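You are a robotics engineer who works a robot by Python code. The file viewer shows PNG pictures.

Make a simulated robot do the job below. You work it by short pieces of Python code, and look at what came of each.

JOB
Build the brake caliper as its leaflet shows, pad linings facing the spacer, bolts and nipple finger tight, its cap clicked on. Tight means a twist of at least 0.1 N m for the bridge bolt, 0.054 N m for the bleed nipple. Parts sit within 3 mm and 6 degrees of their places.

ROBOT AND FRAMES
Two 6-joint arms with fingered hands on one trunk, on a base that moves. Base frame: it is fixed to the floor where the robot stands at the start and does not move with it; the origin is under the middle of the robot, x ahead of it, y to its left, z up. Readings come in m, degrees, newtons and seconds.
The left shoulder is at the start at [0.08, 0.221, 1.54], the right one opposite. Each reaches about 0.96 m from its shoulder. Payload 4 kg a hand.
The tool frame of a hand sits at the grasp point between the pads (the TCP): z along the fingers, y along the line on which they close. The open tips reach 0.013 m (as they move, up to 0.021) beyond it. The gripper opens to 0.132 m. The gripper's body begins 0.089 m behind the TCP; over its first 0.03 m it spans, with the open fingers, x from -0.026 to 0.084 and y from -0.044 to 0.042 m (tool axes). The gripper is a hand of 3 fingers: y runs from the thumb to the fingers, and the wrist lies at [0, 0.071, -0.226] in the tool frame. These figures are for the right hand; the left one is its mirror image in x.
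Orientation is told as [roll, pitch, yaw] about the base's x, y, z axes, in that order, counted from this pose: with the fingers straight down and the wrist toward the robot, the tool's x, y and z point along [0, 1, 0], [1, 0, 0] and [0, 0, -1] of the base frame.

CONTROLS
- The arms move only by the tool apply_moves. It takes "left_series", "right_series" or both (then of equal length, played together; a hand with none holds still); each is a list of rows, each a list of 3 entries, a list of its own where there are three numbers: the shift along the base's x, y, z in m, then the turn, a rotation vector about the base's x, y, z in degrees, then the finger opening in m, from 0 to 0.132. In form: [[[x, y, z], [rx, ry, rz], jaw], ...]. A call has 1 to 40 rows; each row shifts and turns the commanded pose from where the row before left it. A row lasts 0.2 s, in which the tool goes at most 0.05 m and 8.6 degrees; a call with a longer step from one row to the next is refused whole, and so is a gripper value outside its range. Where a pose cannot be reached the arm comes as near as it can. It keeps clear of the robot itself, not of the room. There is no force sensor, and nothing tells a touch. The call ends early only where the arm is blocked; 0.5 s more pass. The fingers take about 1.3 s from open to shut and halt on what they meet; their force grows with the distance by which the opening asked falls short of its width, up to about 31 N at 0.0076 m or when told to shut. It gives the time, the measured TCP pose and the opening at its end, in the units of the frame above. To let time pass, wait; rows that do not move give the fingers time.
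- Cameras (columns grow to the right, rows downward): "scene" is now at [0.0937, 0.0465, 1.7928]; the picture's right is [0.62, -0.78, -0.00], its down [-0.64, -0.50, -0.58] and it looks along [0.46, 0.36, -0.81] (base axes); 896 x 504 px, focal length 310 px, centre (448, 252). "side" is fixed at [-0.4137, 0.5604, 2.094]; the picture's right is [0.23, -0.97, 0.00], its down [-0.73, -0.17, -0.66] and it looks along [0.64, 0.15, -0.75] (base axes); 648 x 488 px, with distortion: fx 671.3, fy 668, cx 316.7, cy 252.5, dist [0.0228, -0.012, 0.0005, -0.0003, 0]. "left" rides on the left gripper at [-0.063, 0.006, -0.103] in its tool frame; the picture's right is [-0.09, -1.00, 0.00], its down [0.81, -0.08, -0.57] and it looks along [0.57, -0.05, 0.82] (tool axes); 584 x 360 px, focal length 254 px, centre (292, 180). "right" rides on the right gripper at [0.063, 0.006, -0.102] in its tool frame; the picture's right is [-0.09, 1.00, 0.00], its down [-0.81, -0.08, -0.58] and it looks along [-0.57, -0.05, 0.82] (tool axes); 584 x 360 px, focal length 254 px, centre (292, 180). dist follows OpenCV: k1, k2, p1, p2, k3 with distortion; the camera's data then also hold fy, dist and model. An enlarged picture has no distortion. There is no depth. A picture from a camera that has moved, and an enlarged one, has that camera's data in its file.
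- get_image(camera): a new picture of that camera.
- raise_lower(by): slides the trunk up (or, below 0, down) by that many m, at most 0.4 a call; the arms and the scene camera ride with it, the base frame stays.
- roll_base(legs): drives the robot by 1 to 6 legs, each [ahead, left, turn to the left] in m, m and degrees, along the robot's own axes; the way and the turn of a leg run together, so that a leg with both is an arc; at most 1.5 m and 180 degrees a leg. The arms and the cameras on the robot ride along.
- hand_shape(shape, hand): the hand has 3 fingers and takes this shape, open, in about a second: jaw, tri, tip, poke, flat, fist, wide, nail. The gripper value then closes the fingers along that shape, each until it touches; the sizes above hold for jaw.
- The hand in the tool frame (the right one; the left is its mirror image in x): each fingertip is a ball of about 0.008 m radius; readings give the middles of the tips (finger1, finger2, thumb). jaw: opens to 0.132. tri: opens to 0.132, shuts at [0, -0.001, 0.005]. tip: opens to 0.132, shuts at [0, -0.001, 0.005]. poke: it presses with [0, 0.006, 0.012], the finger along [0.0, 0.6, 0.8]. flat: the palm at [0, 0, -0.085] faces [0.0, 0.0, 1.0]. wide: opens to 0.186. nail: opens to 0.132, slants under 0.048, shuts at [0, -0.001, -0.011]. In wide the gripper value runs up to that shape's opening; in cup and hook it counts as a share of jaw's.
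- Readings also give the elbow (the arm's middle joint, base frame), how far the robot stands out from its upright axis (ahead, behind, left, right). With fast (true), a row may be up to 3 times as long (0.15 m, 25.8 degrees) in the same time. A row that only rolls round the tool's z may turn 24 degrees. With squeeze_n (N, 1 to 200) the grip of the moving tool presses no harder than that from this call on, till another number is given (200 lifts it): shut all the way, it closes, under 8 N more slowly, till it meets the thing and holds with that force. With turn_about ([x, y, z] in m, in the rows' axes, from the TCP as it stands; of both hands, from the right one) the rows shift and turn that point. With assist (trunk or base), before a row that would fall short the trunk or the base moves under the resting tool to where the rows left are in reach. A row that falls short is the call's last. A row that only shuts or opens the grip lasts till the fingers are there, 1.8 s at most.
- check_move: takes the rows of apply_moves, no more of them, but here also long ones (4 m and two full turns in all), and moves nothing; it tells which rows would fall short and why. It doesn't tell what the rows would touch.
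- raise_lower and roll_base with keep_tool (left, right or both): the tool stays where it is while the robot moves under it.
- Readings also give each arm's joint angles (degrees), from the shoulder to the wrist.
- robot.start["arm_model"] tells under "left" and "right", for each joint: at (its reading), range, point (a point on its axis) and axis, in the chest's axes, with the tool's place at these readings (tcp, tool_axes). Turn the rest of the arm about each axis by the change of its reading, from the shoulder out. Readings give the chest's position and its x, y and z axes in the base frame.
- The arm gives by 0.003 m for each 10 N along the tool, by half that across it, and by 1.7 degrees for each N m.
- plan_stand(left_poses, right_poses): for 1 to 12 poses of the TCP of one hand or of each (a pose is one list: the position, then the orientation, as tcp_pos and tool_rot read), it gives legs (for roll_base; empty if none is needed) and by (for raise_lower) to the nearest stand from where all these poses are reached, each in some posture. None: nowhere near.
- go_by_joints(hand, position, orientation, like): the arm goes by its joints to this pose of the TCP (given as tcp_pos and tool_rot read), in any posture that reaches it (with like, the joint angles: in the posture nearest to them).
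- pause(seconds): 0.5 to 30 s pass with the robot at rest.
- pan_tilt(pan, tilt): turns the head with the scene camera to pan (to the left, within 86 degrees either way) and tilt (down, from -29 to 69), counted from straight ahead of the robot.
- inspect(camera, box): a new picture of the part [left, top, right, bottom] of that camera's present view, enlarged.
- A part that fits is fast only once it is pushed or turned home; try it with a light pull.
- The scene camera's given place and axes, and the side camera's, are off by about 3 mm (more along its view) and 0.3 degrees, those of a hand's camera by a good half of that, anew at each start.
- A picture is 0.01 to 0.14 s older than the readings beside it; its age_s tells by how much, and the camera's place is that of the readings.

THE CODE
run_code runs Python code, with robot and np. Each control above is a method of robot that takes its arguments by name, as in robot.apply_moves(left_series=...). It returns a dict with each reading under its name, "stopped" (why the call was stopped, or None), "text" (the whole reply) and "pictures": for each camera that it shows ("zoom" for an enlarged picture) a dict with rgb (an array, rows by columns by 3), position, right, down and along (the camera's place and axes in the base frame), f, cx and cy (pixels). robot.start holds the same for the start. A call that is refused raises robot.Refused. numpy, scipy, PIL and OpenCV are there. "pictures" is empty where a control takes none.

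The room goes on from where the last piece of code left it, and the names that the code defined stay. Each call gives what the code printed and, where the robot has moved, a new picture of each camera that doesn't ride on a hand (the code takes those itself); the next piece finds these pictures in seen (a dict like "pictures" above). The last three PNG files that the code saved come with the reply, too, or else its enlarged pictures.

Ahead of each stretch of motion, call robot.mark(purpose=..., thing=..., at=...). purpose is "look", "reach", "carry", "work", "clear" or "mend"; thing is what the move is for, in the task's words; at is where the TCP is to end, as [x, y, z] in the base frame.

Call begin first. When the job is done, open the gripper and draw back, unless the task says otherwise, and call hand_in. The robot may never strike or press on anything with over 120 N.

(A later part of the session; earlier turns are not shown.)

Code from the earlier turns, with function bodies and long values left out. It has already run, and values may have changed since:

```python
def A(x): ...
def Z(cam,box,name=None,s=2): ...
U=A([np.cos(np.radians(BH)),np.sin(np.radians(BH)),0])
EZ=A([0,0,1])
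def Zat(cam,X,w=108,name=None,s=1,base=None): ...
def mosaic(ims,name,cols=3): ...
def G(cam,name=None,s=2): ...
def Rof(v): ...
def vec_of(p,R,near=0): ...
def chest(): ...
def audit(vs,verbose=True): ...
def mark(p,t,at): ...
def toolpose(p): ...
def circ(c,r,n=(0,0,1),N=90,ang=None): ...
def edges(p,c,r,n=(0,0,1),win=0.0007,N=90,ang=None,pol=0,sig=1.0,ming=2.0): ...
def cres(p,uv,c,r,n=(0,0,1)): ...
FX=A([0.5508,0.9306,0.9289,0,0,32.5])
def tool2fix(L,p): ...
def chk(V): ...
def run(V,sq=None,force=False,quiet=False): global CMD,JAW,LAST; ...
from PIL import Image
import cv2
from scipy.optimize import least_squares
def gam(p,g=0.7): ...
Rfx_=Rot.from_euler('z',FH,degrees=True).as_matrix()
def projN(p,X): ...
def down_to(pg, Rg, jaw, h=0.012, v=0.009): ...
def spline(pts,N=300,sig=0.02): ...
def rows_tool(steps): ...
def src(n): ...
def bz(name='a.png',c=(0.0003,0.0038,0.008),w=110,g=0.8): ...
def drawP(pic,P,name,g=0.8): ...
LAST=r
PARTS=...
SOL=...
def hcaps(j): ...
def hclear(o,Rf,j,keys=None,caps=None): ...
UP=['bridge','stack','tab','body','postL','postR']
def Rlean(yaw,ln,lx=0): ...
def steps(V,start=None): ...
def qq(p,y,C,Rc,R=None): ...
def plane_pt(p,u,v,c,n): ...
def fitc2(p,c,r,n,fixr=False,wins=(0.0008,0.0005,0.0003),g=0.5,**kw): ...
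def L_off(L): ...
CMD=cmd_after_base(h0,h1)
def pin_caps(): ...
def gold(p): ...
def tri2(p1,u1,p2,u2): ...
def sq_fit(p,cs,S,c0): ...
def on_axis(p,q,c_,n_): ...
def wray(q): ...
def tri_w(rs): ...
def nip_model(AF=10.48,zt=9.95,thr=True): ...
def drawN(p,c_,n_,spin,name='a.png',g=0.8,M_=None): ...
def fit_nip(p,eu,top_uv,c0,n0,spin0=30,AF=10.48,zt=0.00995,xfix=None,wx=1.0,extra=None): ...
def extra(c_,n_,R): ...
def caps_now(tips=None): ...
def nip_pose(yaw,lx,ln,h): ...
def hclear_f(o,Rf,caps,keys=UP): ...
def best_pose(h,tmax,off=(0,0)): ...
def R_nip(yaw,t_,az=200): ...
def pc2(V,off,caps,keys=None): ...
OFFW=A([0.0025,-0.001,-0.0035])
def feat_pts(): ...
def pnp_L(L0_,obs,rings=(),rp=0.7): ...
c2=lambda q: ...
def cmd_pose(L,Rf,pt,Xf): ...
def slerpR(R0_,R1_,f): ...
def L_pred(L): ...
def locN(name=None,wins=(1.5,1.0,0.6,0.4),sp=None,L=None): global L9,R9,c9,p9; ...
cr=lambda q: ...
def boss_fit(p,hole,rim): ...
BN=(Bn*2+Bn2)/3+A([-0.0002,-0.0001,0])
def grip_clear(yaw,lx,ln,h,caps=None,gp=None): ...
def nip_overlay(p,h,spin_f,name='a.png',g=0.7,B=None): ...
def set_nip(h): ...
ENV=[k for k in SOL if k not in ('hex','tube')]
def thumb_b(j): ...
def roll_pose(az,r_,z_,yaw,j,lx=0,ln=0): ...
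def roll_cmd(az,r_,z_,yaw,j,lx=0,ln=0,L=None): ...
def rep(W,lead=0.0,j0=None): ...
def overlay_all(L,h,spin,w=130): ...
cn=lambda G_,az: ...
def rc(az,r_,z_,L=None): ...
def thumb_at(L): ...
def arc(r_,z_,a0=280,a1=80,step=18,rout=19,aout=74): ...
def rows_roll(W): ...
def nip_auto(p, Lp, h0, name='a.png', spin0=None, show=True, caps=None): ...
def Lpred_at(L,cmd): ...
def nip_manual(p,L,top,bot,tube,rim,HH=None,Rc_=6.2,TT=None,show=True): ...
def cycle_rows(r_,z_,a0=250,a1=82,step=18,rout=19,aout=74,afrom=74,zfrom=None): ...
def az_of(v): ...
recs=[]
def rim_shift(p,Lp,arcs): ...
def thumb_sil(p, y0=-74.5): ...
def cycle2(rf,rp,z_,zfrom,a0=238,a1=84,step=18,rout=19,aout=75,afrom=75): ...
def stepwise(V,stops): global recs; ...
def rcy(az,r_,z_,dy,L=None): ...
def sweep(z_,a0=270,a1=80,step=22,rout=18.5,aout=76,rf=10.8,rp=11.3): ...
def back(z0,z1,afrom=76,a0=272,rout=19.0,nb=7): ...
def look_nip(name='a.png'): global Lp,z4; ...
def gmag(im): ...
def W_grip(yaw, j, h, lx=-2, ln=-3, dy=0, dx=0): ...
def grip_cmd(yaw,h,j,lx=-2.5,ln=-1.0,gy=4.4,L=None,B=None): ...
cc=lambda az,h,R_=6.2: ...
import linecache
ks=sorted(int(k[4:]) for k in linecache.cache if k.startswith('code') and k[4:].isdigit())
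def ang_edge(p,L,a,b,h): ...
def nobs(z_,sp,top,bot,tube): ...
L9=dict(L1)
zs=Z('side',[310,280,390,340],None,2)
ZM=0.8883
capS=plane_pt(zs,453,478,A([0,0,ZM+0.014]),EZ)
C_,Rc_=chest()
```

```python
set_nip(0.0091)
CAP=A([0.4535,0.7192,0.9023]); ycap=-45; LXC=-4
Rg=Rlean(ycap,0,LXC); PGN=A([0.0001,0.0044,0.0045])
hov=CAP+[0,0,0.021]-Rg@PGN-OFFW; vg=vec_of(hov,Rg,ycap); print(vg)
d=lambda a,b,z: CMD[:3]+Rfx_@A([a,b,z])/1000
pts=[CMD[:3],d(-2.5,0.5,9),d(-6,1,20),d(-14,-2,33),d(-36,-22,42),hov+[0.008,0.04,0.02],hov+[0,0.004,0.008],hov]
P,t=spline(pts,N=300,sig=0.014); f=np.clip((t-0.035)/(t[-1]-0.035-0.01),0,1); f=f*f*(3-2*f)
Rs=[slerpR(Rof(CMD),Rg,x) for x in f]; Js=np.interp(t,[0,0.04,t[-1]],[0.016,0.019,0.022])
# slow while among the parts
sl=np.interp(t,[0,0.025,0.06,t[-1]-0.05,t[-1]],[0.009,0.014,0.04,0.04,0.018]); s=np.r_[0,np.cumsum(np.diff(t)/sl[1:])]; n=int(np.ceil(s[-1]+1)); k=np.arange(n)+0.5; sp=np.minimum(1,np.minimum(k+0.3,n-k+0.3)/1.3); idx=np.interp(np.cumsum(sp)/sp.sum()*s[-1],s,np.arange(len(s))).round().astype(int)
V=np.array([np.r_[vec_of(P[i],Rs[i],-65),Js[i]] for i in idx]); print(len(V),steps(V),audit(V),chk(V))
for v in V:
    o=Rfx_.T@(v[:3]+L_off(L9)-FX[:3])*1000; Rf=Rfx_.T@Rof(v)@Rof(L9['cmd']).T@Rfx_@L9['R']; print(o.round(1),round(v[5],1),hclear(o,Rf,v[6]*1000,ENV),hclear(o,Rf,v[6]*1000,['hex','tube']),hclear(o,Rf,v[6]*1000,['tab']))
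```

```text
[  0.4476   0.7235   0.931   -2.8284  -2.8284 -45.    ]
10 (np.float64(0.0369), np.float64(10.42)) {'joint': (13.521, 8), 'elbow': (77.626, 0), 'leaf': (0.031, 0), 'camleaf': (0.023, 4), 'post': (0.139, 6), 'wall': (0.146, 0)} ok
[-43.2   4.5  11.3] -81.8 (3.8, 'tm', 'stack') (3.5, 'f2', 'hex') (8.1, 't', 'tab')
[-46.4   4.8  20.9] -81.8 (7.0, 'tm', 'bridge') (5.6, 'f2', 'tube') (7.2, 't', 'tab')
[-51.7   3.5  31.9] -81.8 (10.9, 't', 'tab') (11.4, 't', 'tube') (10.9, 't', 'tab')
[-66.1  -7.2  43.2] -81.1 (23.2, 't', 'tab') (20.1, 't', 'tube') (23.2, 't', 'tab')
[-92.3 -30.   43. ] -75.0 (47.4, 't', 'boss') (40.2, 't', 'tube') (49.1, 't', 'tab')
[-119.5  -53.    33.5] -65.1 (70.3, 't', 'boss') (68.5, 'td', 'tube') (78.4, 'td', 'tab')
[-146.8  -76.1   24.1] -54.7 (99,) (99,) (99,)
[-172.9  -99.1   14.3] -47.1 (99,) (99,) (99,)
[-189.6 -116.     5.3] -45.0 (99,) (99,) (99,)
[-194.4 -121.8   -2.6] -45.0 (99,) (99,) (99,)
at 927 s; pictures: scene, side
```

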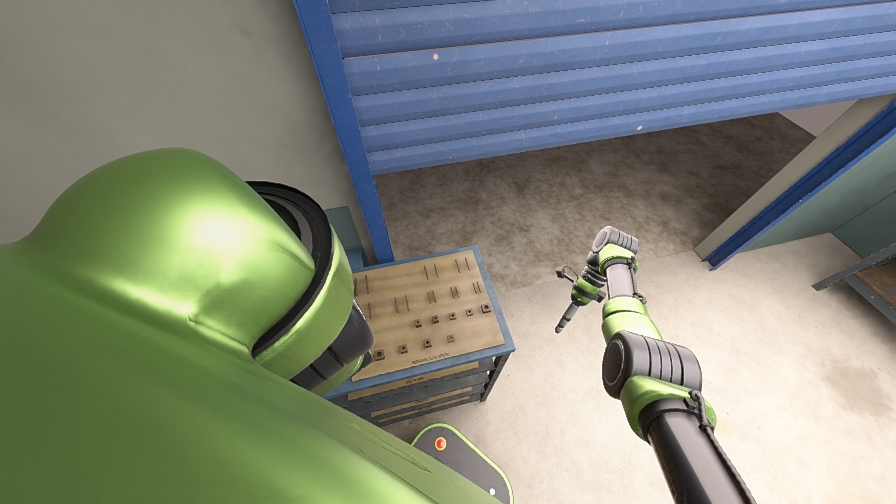

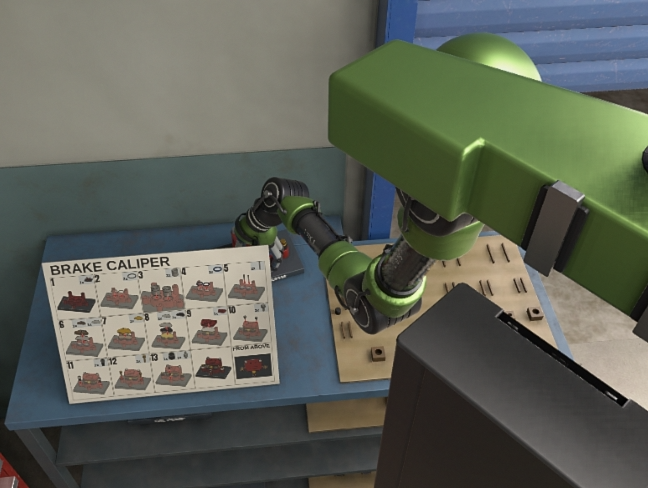

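```python
pts=[CMD[:3],d(-2.5,0.5,9),d(-6,1,20),d(-11,-3,35),A([0.497,0.868,0.984]),A([0.474,0.775,0.960]),hov+[0.003,0.005,0.008],hov]
P,t=spline(pts,N=300,sig=0.014); f=np.clip((t-0.035)/(t[-1]-0.035-0.005),0,1); f=0.5*f+0.5*f*f*(3-2*f)
Rs=[slerpR(Rof(CMD),Rg,x) for x in f]; Js=np.interp(t,[0,0.04,t[-1]],[0.016,0.019,0.022])
sl=np.interp(t,[0,0.025,0.06,t[-1]-0.05,t[-1]],[0.009,0.014,0.036,0.036,0.018]); s=np.r_[0,np.cumsum(np.diff(t)/sl[1:])]; n=int(np.ceil(s[-1]+1)); k=np.arange(n)+0.5; sp=np.minimum(1,np.minimum(k+0.3,n-k+0.3)/1.3); idx=np.interp(np.cumsum(sp)/sp.sum()*s[-1],s,np.arange(len(s))).round().astype(int)
V=np.array([np.r_[vec_of(P[i],Rs[i],-65),Js[i]] for i in idx]); a_=audit(V); print(len(V),steps(V),a_)
cl=[]
for v in V:
    o=Rfx_.T@(v[:3]+L_off(L9)-FX[:3])*1000; Rf=Rfx_.T@Rof(v)@Rof(L9['cmd']).T@Rfx_@L9['R']; cl.append(hclear(o,Rf,v[6]*1000,ENV+['hex','tube'])[0])
print(cl)
assert min(cl)>3 and a_['camleaf'][0]>0.028 and steps(V)[1]<8.5
L_boss=dict(L9)
mark('clear','bleed nipple',V[2]); 
mark('reach','nipple cap',V[-1]); r=run(V,sq=4); print(LAST['left_fingertips'])
b=G('left'); pT,RT=toolpose(b); up=RT.T@EZ; ct=RT.T@(CAP-pT); print(ct*1000,up); b_cap=b
z1=bz('a.png',c=ct,w=130,g=0.7)
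```

```text
11 (np.float64(0.0327), np.float64(7.33)) {'joint': (13.76, 9), 'elbow': (77.647, 0), 'leaf': (0.032, 0), 'camleaf': (0.03, 4), 'post': (0.127, 7), 'wall': (0.146, 0)}
[3.5, 5.5, 9.3, 17.4, 32.3, 54.2, 79.3, 99, 99, 99, 99]
t 929.2 stop None | tcp [0.4491 0.7219 0.9265] tilt [-2.9  -3.04] yaw -45.0 | meas-cmd mm [ 1.5 -1.6 -4.5] [-0.07 -0.21  0.  ] | open 0.0218 trunk 1.5794
[[-0.0116, 0.0192, 0.0059], [0.0123, 0.0195, 0.0052], [0.0004, -0.0203, 0.0036]]
[-0.9926  2.8501 24.9526] [ 0.0023  0.073  -0.9973]
at 929 s; pictures: scene, side, a.png
```

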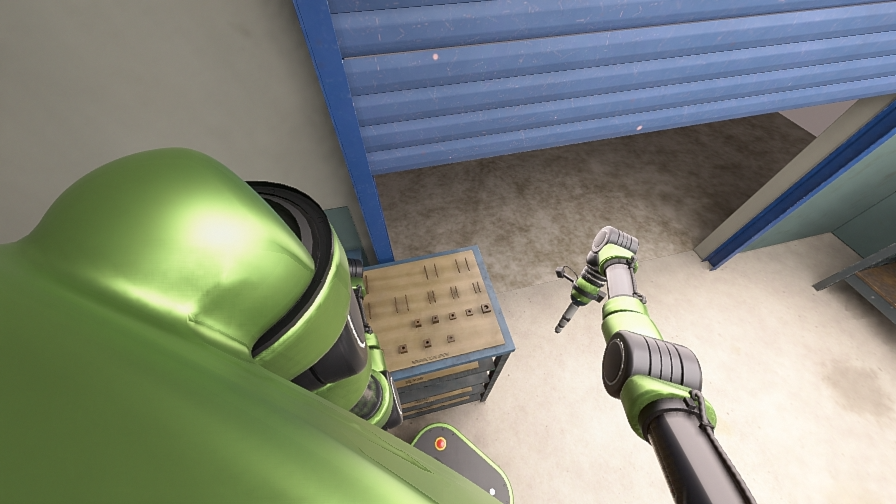

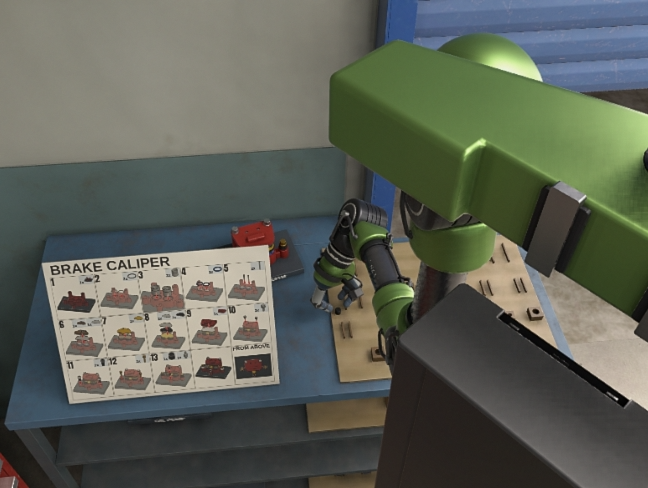

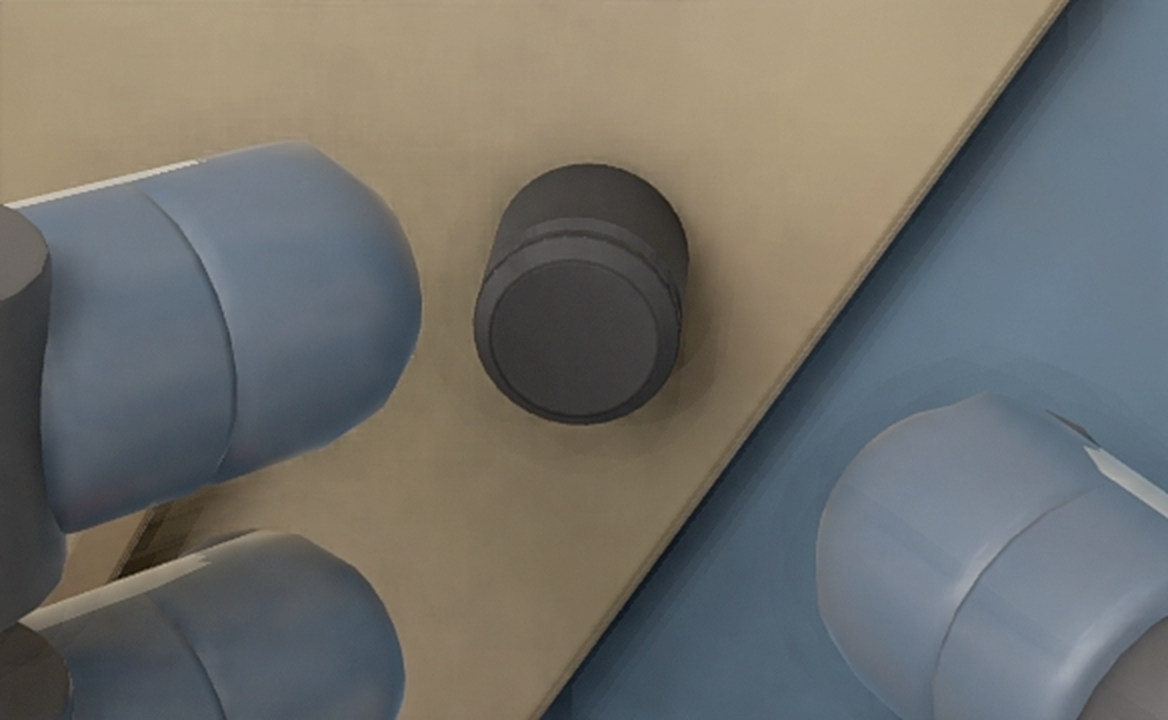

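```python
def fit_ring(p,uv,c0,n_):
    uv=np.array(uv,float); e1=np.cross(n_,[0,1.,0]); e1/=np.linalg.norm(e1); e2=np.cross(n_,e1)
    s=least_squares(lambda x:cres(p,uv,c0+(x[0]*e1+x[1]*e2)/1000,x[2]/1000,n_)*1e3,[0,0,5]); return c0+(s.x[0]*e1+s.x[1]*e2)/1000,s.x[2],np.sqrt(np.mean(s.fun**2))
c0,r0,e_=fit_ring(z1,[(490,335),(574,260),(658,338),(574,416),(515,392),(635,284)],ct,up); print(c0*1000,r0,e_)
ctop,rtop,a_,b_=fitc2(z1,c0,r0/1000,up,wins=(0.0004,0.0003)); print('top',(ctop*1000).round(2),rtop*1000,a_,b_,(pT+RT@ctop).round(4))
bot=[(501,216),(520,188),(550,170),(590,163),(630,172),(660,193),(680,222),(688,250)]
for h_ in (0.012,0.013,0.014,0.015):
    c1,r1,e_=fit_ring(z1,bot,ctop-up*h_,up); print(h_,((c1+up*h_-ctop)*1000).round(2),round(r1,2),round(e_,3))
for h_ in (0.0008,0.0012,0.0016):
    c1,r1,e_=fit_ring(z1,[(475,325),(485,375),(520,410),(580,425),(640,405),(672,365),(680,330),(580,238)],ctop-up*h_,up); print('upper',h_,((c1+up*h_-ctop)*1000).round(2),round(r1,2),round(e_,3))
for q in ((150,510),(108,583)):
    for hh in (0.005,): X=plane_pt(z1,*q,ctop-up*(0.0135-hh),up); print('rail top edge rel cap (tool)',((X-ctop)*1000).round(1))
for q in ((207,487),(160,563)): X=plane_pt(z1,*q,ctop-up*0.0135,up); print('rail foot',((X-ctop)*1000).round(1))
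G('left','b.png'); Zat('side',CAP,70,'c.png',2)
```

```text
[-2.1446  3.5572 25.0018] 5.207726461700491 0.05014769394745005
top [-2.22  3.64 25.01] 5.161845472089053 82 90 [0.4532 0.7178 0.9023]
0.012 [-0.16 -0.03 -0.  ] 6.39 0.019
0.013 [0.28 0.01 0.  ] 6.44 0.019
0.014 [0.72 0.06 0.01] 6.49 0.019
0.015 [1.16 0.11 0.01] 6.53 0.019
upper 0.0008 [ 0.08 -0.08 -0.01] 6.3 0.101
upper 0.0012 [ 0.27 -0.06 -0.  ] 6.32 0.102
upper 0.0016 [ 0.46 -0.03 -0.  ] 6.34 0.102
rail top edge rel cap (tool) [20.8 28.  10.6]
rail top edge rel cap (tool) [27.2 31.2 10.9]
rail foot [21.3 24.8 15.4]
rail foot [28.1 28.3 15.7]
at 929 s; pictures: b.png, c.png
```

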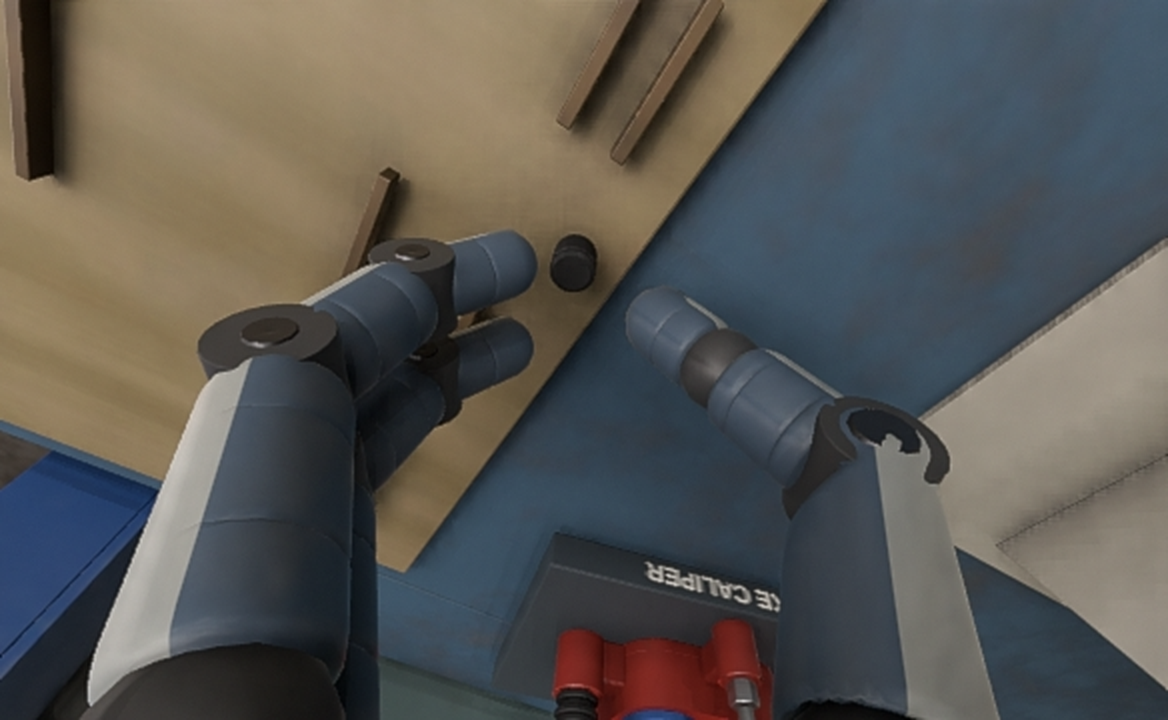

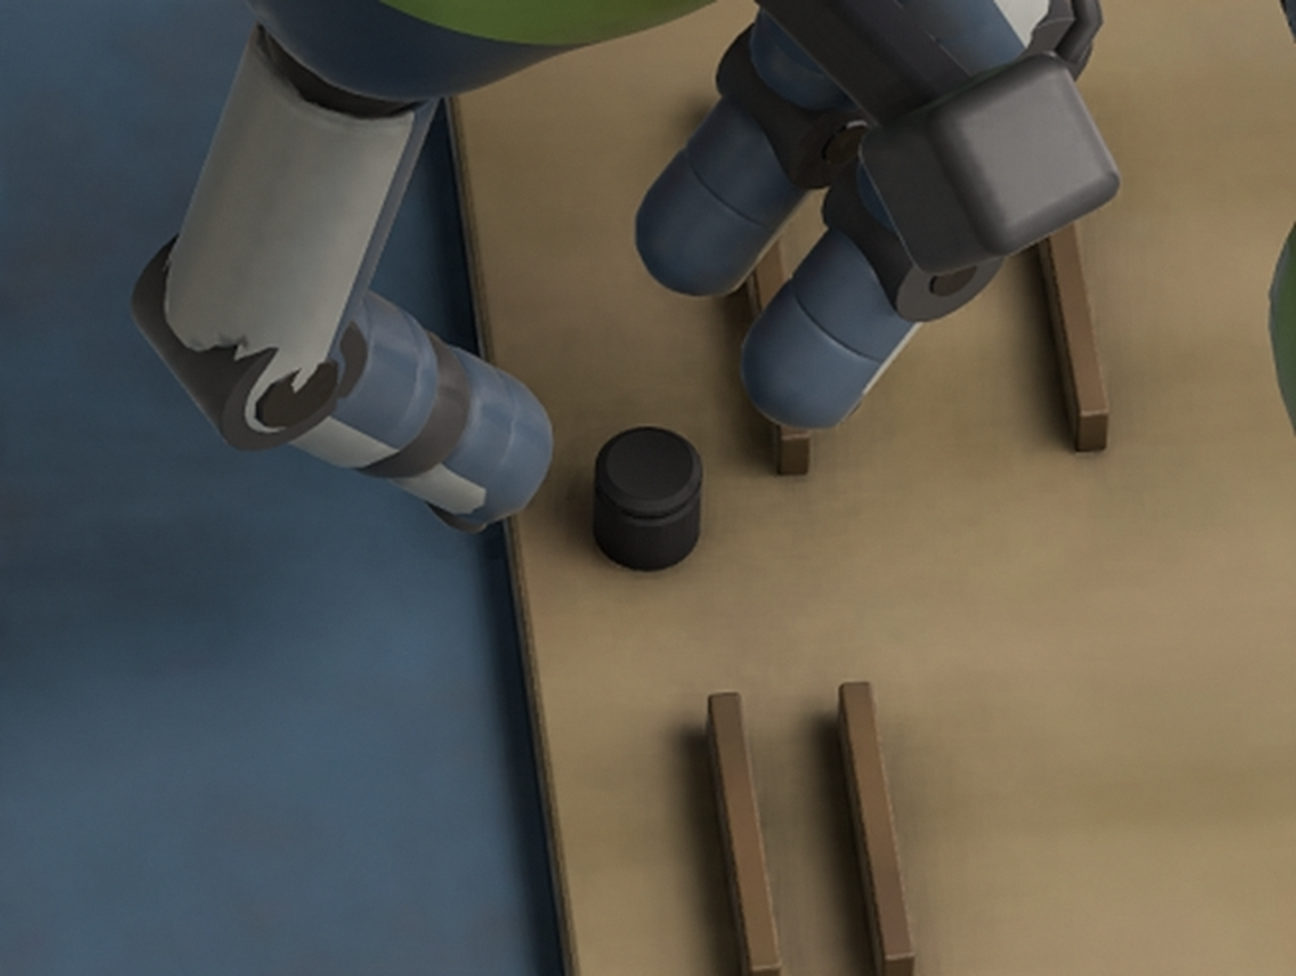

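```python
o=A(z1['position']); k_=1.012; ctop2=o+(ctop-o)*k_; CAP=pT+RT@ctop2; HC=0.0125; RCAP=0.0065; print(CAP.round(4),ctop2*1000)
rail0=A([11.9,-15.3]); Ud=U[:2]; Nd=A([-Ud[1],Ud[0]])
def rail_d(X): # X relative to the cap's foot, mm, world axes
    u=(X[:,:2]-rail0)@Ud; w=(X[:,:2]-rail0)@Nd; return np.sqrt(np.maximum(-u,0)**2+np.maximum(abs(w)-2.2,0)**2+np.maximum(X[:,2]-6,0)**2)
for y in (-52,-45,-40,-35,-30):
    out=[]
    for j in (16,14,5):
        Rg=Rlean(y,0,LXC); o_=A([0,0,9.4])-Rg@(PGN*1000); best={}
        for nm,a,b_,r_ in hcaps(j):
            X=(a+np.linspace(0,1,12)[:,None]*(b_-a))@Rg.T+o_; best[nm]=min(best.get(nm,99),rail_d(X).min()-r_)
        out.append((round(best['f1'],1),round(best['f2'],1)))
    print(y,[(float(a),float(b)) for a,b in out],qq(CAP,y,C_,Rc_,Rg))
```

```text
[0.4538 0.7182 0.9008] [-1.4885  3.6164 26.5441]
-52 [(5.0, -0.6), (5.3, 0.1), (7.0, 3.1)] (90, -93, 100)
-45 [(3.1, 1.1), (3.5, 1.8), (5.4, 4.6)] (89, -97, 100)
-40 [(1.6, 2.4), (2.1, 3.0), (4.2, 5.7)] (88, -99, 100)
-35 [(0.2, 3.7), (0.7, 4.3), (3.0, 7.0)] (87, -102, 100)
-30 [(-1.2, 5.2), (-0.6, 5.7), (1.9, 8.2)] (87, -104, 100)
at 929 s; pictures: none, as the robot has not moved
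```

```python
ycap=-42; errR=RT@Rof(CMD).T; Rg=Rlean(ycap,0,LXC)
ptgt=CMD[:3]+(CAP+[0,0,-HC+0.0094+0.003]-errR@Rg@A([0.0001,0.0041,0.0045])-pT)
V=down_to(ptgt,Rg,0.016,h=0.012,v=0.008); print(len(V),steps(V),chk(V),(V[:,:3]-CMD[:3]).round(4),V[:,3:].round(3))
z1p=(z1,pT.copy(),RT.copy(),CMD.copy())
mark('reach','nipple cap',V[-1]); r=run(V,sq=4,force=chk(V)=='ok'); print(LAST['left_fingertips'])
b=G('left'); pT,RT=toolpose(b); up=RT.T@EZ; ct=RT.T@(CAP-pT); print(ct*1000,up)
z2=bz('a.png',c=A([0.0003,0.0038,0.008]),w=110,g=0.7); zs2=Zat('side',CAP,60,'b.png',2)
```

```text
4 (np.float64(0.0079), np.float64(2.05)) ok [[-0.0001 -0.0007 -0.0032]
 [-0.0004 -0.002  -0.011 ]
 [-0.0004 -0.0021 -0.0188]
 [-0.0004 -0.0021 -0.0221]] [[ -2.781  -2.875 -44.048   0.02 ]
 [ -2.677  -2.973 -42.      0.016]
 [ -2.677  -2.973 -42.      0.016]
 [ -2.677  -2.973 -42.      0.016]]
t 930.5 stop None | tcp [0.4501 0.7207 0.9048] tilt [-2.88 -3.05] yaw -42.0 | meas-cmd mm [ 2.9 -0.7 -4.1] [-0.21 -0.08 -0.  ] | open 0.0143 trunk 1.5794
[[-0.0104, 0.0158, 0.0062], [0.0119, 0.0162, 0.0062], [0.0001, -0.0171, 0.0032]]
[-0.3453  3.2329  5.1846] [ 0.001   0.0735 -0.9973]
at 931 s; pictures: scene, side, a.png, b.png
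```

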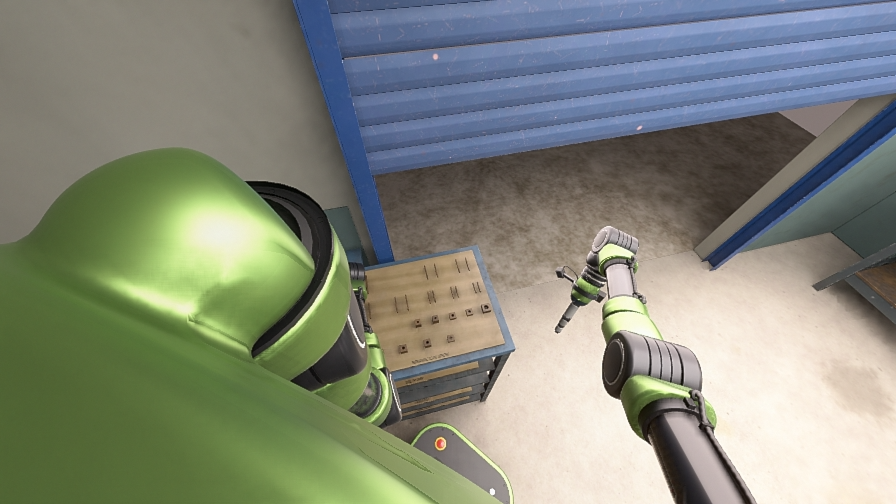

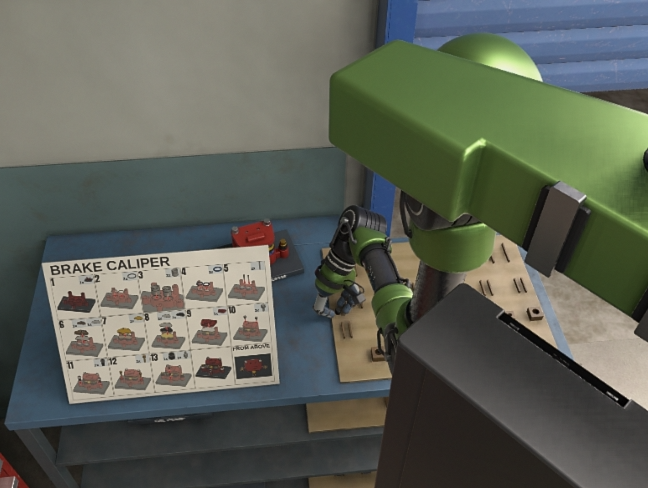

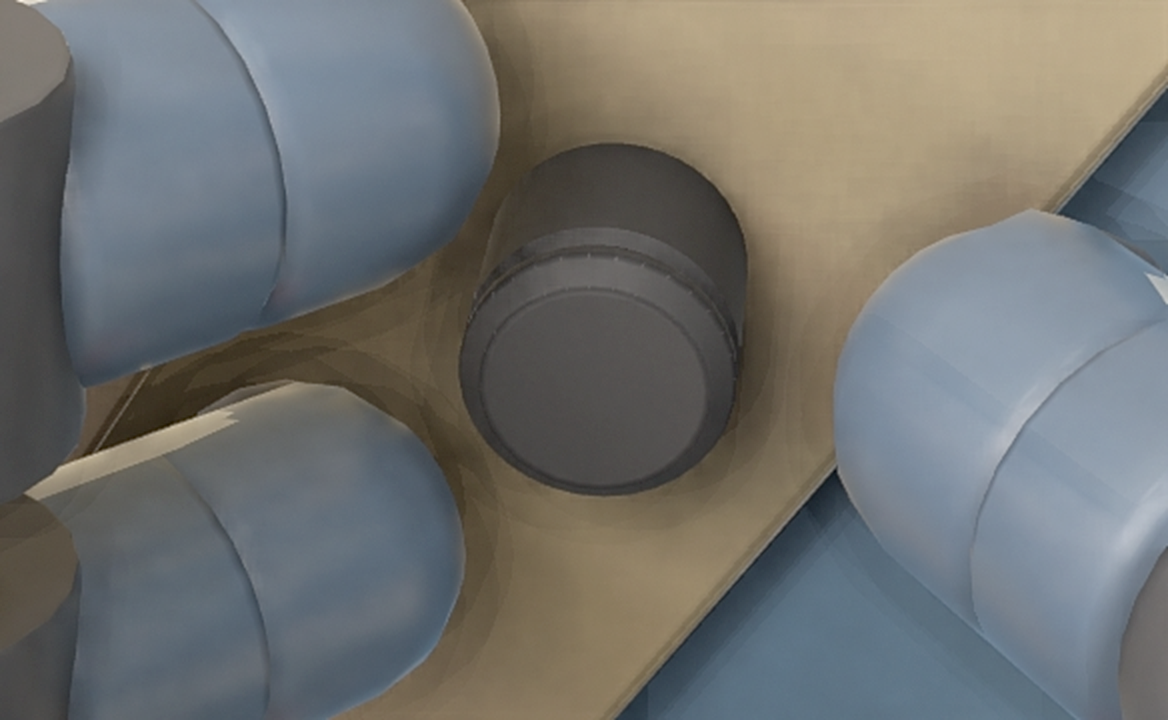

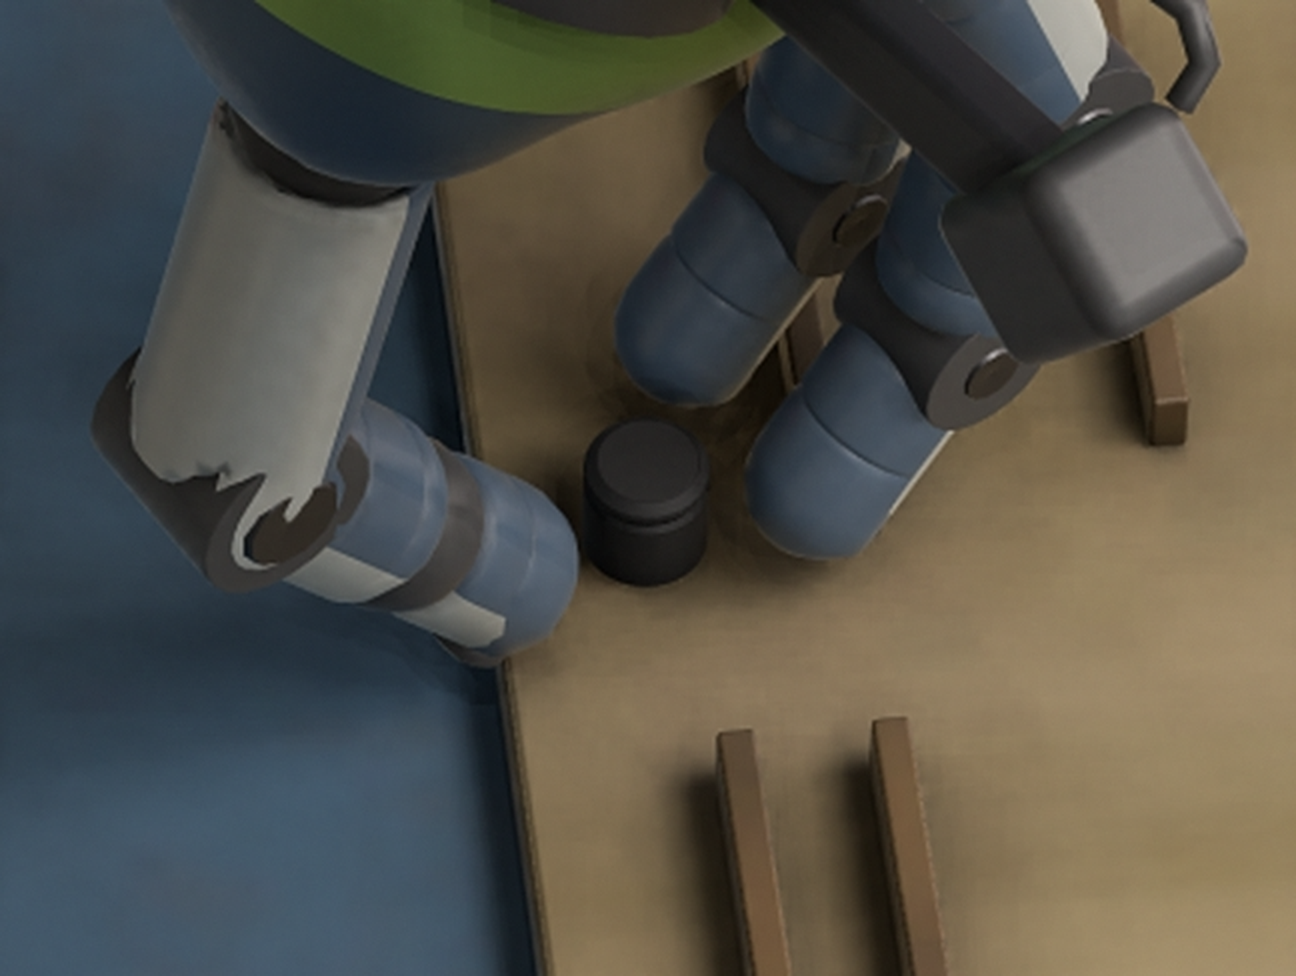

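```python
c0,r0,e_=fit_ring(z2,[(483,385),(594,290),(707,388),(594,488),(515,457),(672,318)],ct,up)
c2,r2,a_,b_=fitc2(z2,c0,r0/1000,up,wins=(0.0004,0.0003)); print('top',(c2*1000).round(2),r2*1000,a_,b_,'first',rtop*1012)
o=A(z2['position'])
# depth from two views with the commanded shift between them
z1_,pT1,RT1,CMD1=z1p
for nm,(dp,Ra,Rb) in {'meas':(pT-pT1,RT1,RT),'cmd':(CMD[:3]-CMD1[:3],RT1,RT)}.items():
    s=least_squares(lambda k:np.r_[(Ra@(o+(ctop-o)*k[0])-dp-Rb@(o+(c2-o)*k[1]))*1000,(rtop*k[0]-r2*k[1])*1000*25],[1,1]); print(nm,s.x.round(4),((o+(c2-o)*s.x[1])*1000).round(2),s.fun.round(2),r2*s.x[1]*1000)
bot2=[(500,215),(525,177),(560,153),(610,143),(660,153),(705,181),(735,222),(747,265)]
for h_ in (0.012,0.0125,0.013):
    c1,r1,e_=fit_ring(z2,bot2,c2-up*h_,up); print(h_,((c1+up*h_-c2)*1000).round(2),round(r1,2),round(e_,3))
# side view: tips and cap
tips=[A(t_)+[0.0004,0.0013,0] for t_ in LAST['left_fingertips']]
uvc=projN(zs2,(pT+RT@c2)[None])[0]; sh=A([649,463])-uvc; print('shift',sh)
im=zs2['rgb'].copy()
for t_ in [A([-0.0123,0.0168,0.005]),A([0.0123,0.0168,0.005]),A([0.0004,-0.0157,0.004])]:
    u_=projN(zs2,(pT+RT@t_)[None])[0]+sh; cv2.circle(im,tuple(int(x) for x in u_),78,(0,255,0),1); cv2.circle(im,tuple(int(x) for x in u_),3,(0,255,0),-1)
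Image.fromarray(im).save('a.png')
im=gam(z2,0.7)['rgb'].copy()
for t_ in [A([-0.0123,0.0168,0.005]),A([0.0123,0.0168,0.005]),A([0.0004,-0.0157,0.004])]:
    u_=projN(z2,t_[None])[0]; cv2.circle(im,tuple(int(x) for x in u_),int(0.008*z2['f']/np.linalg.norm(t_-o)),(0,255,0),1); cv2.circle(im,tuple(int(x) for x in u_),3,(0,255,0),-1)
Image.fromarray(im).save('b.png')
```

```text
top [0.25 3.5  5.2 ] 5.211754032315153 68 90 first 5.223787617754121
meas [1.012 1.   ] [0.25 3.5  5.2 ] [-0.59 -0.26  0.    0.3 ] 5.211736921981618
cmd [1.0464 1.0345] [2.44 3.41 8.94] [ 0.37 -0.65  0.18  0.24] 5.391721155054718
0.012 [-0.43 -0.05 -0.  ] 6.36 0.064
0.0125 [-0.17 -0.03 -0.  ] 6.38 0.065
0.013 [ 0.09 -0.01 -0.  ] 6.41 0.065
shift [ -1.5953 -24.2996]
at 931 s; pictures: a.png, b.png
```

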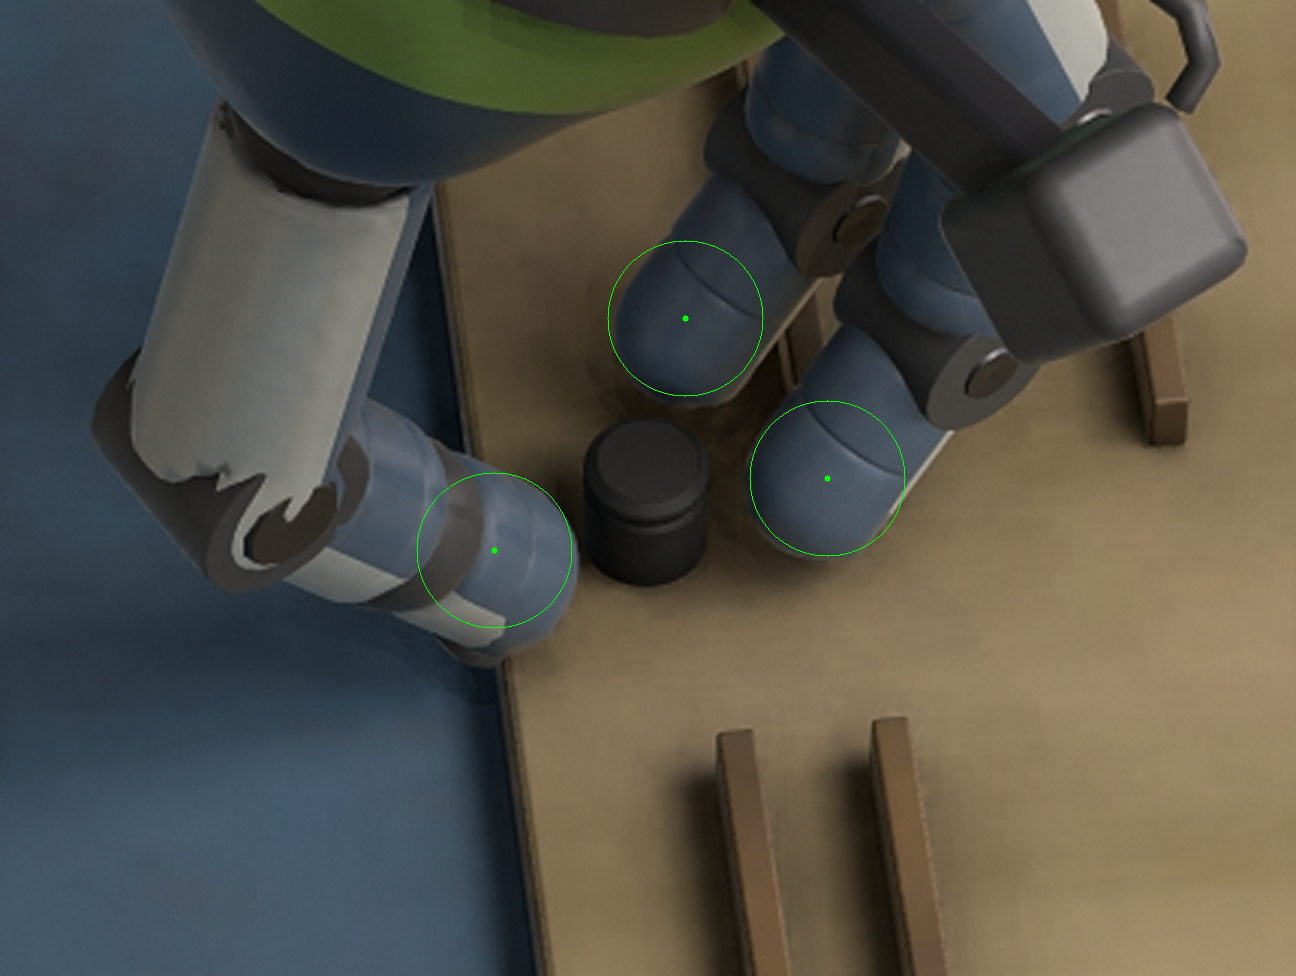

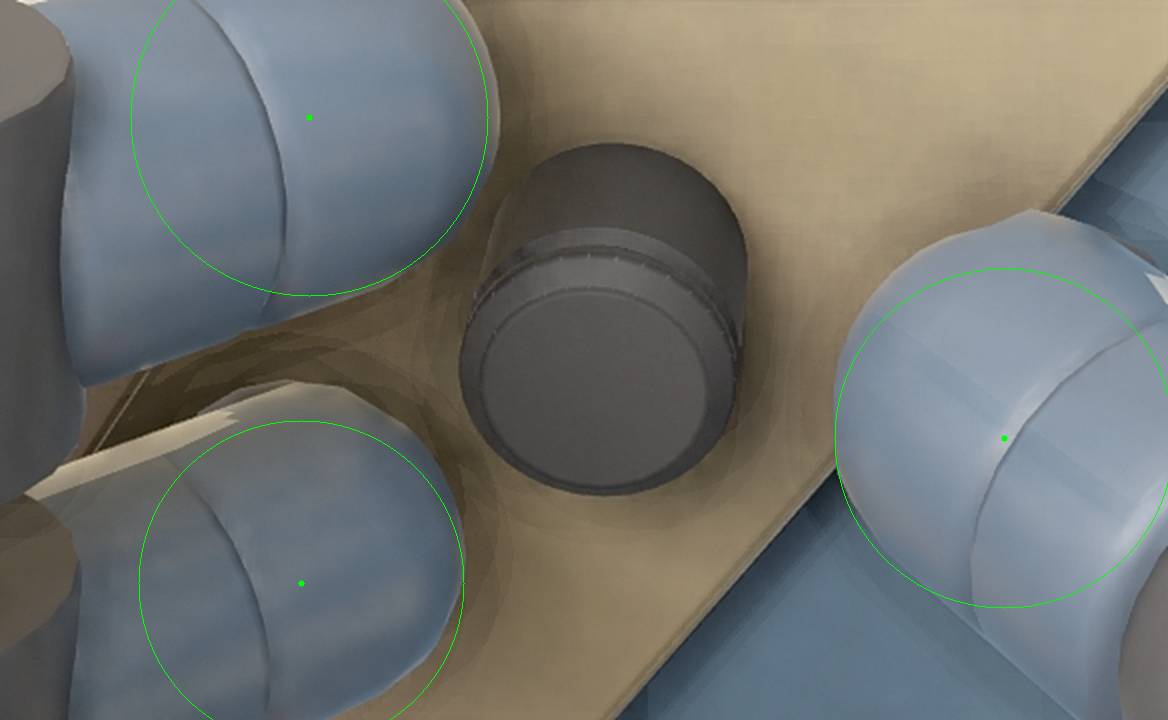

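```python
e=(c2*1000-A([0.1,4.35,1.3])); print(e); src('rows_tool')
V=rows_tool([(e[0]*0.7,e[1]*0.7,e[2]*0.65,0.013),(*e,0.010),(*e,0.006),(*e,0.002)])
mark('reach','nipple cap',V[-1]); r=run(V,sq=4,force=chk(V)=='ok'); print(LAST['left_fingertips'])
b=G('left'); pT,RT=toolpose(b); up=RT.T@EZ; ct=RT.T@(CAP-pT); print(ct*1000,up)
z3=bz('a.png',c=A([0.0003,0.0038,0.008]),w=110,g=0.7); zs3=Zat('side',CAP,60,'b.png',2)
```

```text
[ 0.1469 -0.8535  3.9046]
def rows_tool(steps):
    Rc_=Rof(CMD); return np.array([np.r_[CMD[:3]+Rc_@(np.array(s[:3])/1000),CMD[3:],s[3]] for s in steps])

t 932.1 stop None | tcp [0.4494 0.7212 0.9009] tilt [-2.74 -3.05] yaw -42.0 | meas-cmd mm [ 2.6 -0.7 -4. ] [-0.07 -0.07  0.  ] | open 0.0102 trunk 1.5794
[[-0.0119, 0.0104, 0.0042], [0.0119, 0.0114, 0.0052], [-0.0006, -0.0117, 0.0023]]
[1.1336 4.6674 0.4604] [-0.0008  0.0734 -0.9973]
at 932 s; pictures: scene, side, a.png, b.png
```

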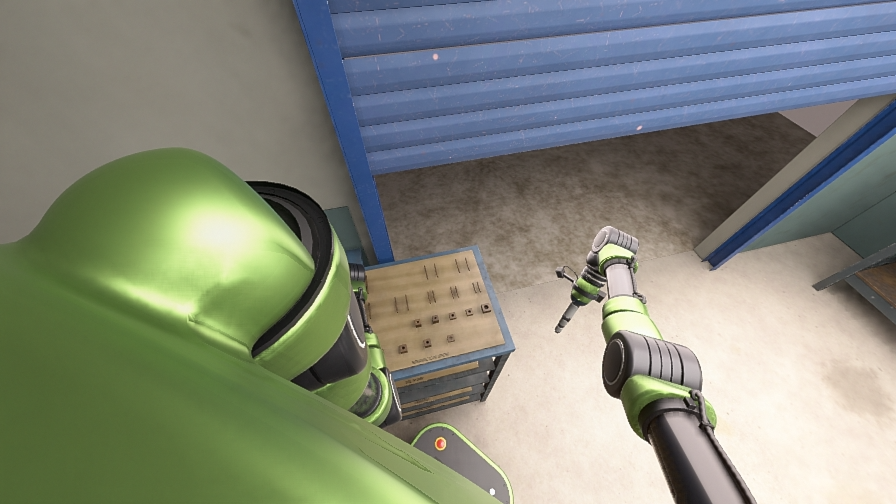

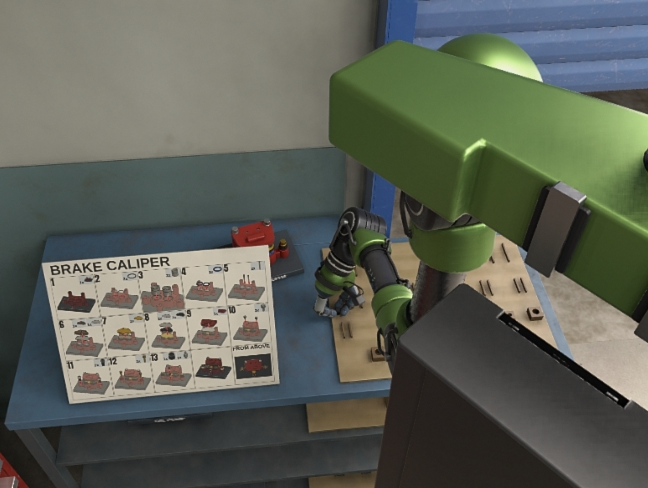

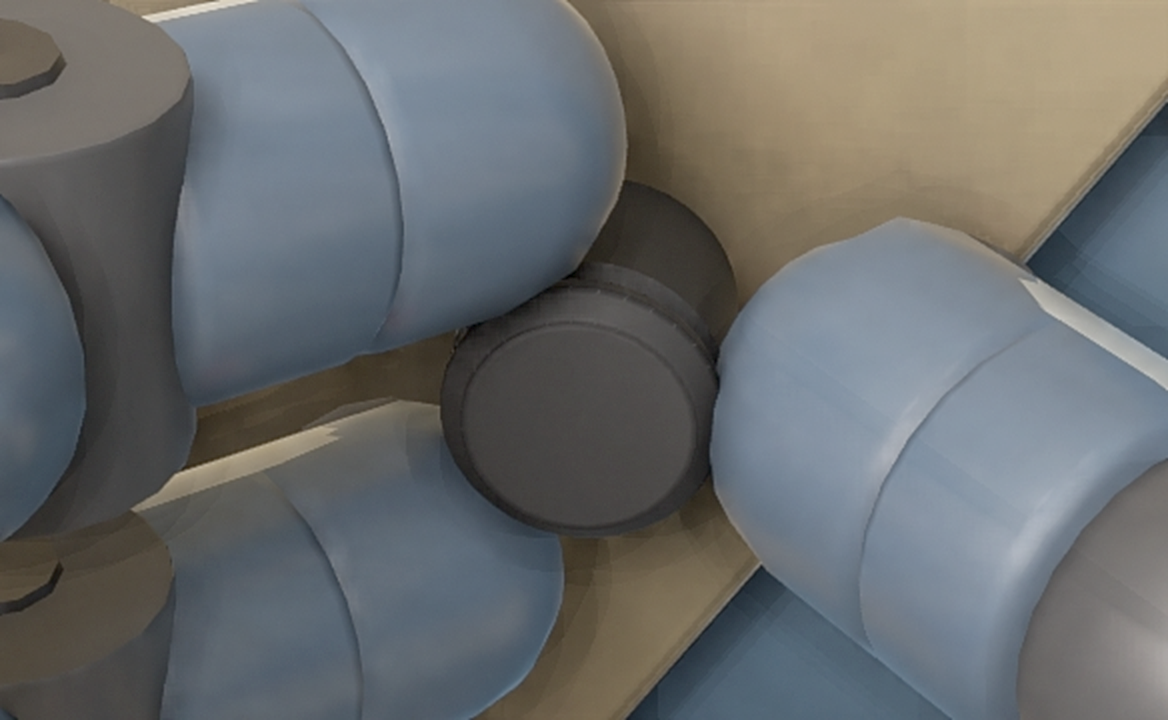

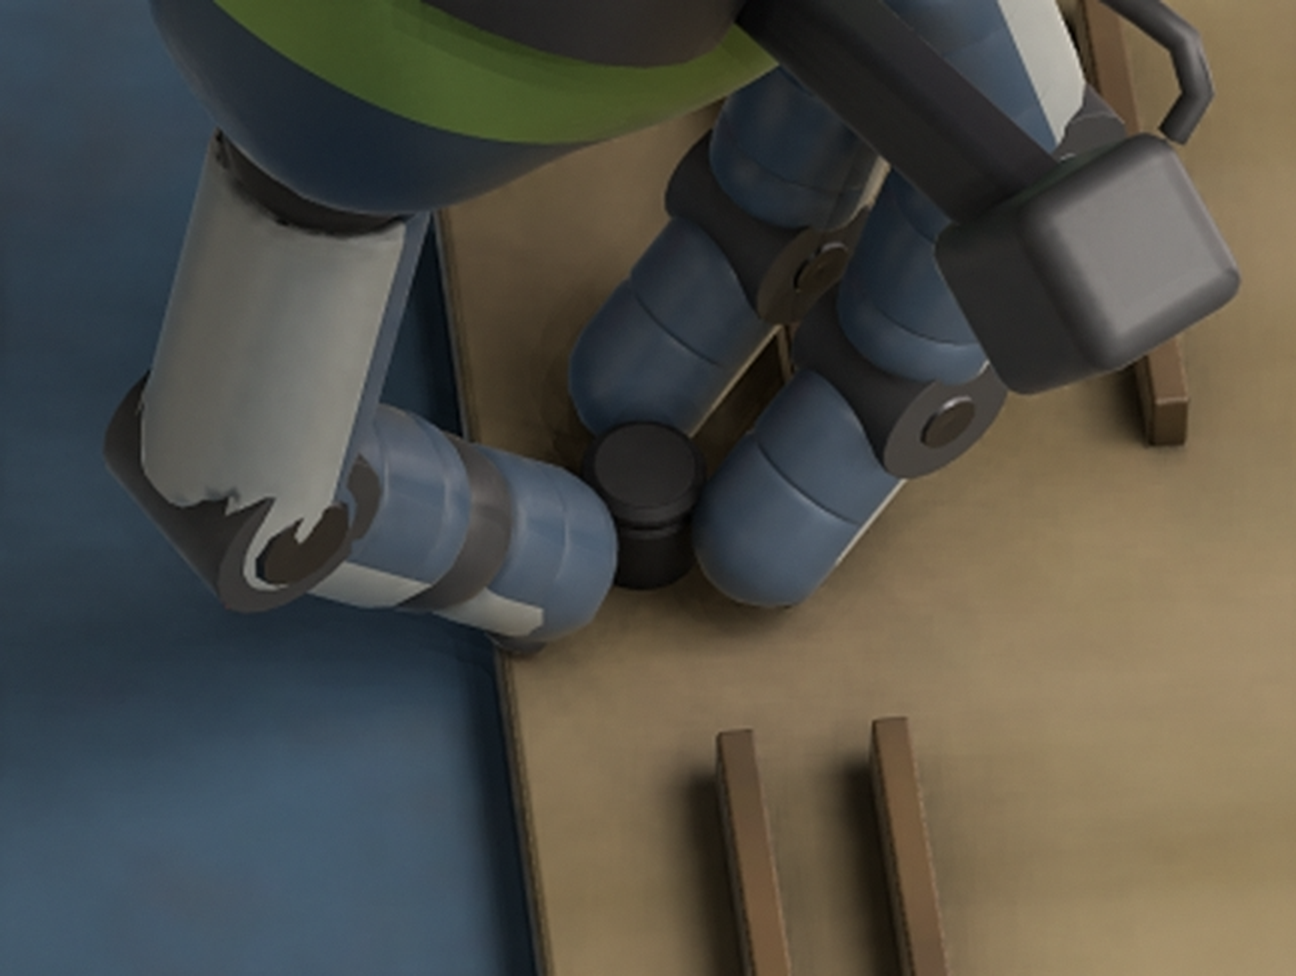

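```python
RTOP=0.00521; HC=0.0128; RCAP=0.0064
def cap_fit(p,c0,n0,bot=None,name=None,xfix=None,fixn=False,g=0.5,quiet=False):
    c_,r_,a_,b_=fitc2(p,c0,RTOP,n0,wins=(0.0007,0.0004,0.0003),g=g); uv=edges(gam(p,g),c_,r_,n0,win=0.00025,ming=0.5)
    c1=c_; n1=n0
    def un(x): n_=A([x[3],x[4],-1.]); return x[:3],n_/np.linalg.norm(n_)
    def res(x):
        c,n_=un(x); out=list(cres(p,uv,c,RTOP,n_)*1e3*0.5)
        if bot is not None: out+=list(cres(p,np.array(bot,float),c-n_*HC,RCAP,n_)*1e3*2)
        if xfix is not None: out.append((c[0]-xfix)*1e3*2)
        out+=list((n_-n0)[:2]*(100 if fixn else 0.5)); return A(out)
    s=least_squares(res,np.r_[c_,-n0[0]/n0[2],-n0[1]/n0[2]],loss='soft_l1',f_scale=0.05,x_scale=[1e-3]*3+[0.03]*2); c,n_=un(s.x)
    if not quiet: print('cap top',(c*1000).round(2),'deg',np.degrees(n_[:2]).round(2),'foot',((c-n_*HC)*1000).round(2),'rms',np.sqrt(np.mean(s.fun**2)).round(3),len(uv))
    if name: drawP(p,np.vstack([circ(c,RTOP,n_),circ(c-n_*0.0012,RCAP,n_),circ(c-n_*HC,RCAP,n_)]),name,0.6)
    return c,n_
cap_fit(z2,c2,up,bot2); cap_fit(z2,c2,up,bot2,xfix=0.00025)
bot3=[(628,182),(660,190),(690,208),(715,238),(731,270),(737,300)]
c0,_,_=fit_ring(z3,[(463,420),(580,323),(694,425),(580,527)],A([0,0.0044,0.0013]),up); cC,nC=cap_fit(z3,c0,up,bot3); cC,nC=cap_fit(z3,c0,up,bot3,xfix=0.0002)
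V=np.array([np.r_[CMD[:3]+[0,0,dz],CMD[3:],0.002] for dz in (0.003,0.009,0.017)])
mark('carry','nipple cap',V[-1]); r=run(V,sq=4); print(LAST['left_fingertips'])
z4=bz('a.png',c=A([0.0003,0.0038,0.008]),w=110,g=0.7); zs4=Zat('side',CAP+[0,0,0.012],60,'b.png',2)
```

```text
cap top [-0.1   3.53  4.73] deg [-0.69  4.39] foot [ 0.05  2.55 17.49] rms 0.046 90
cap top [0.23 3.51 5.28] deg [-0.37  4.36] foot [ 0.31  2.54 18.04] rms 0.05 90
cap top [-0.04  4.14  1.19] deg [-0.82  4.73] foot [ 0.14  3.09 13.94] rms 0.039 80
cap top [0.19 4.14 1.57] deg [-0.87  4.92] foot [ 0.39  3.04 14.32] rms 0.041 80
t 933.2 stop None | tcp [0.4496 0.7212 0.917 ] tilt [-2.81 -3.12] yaw -42.0 | meas-cmd mm [ 2.8 -0.7 -4.9] [-0.13 -0.15  0.  ] | open 0.0078 trunk 1.5794
[[-0.0124, 0.0088, 0.0045], [0.0114, 0.0102, 0.0043], [0.0006, -0.0105, 0.0033]]
at 933 s; pictures: scene, side, a.png, b.png
```

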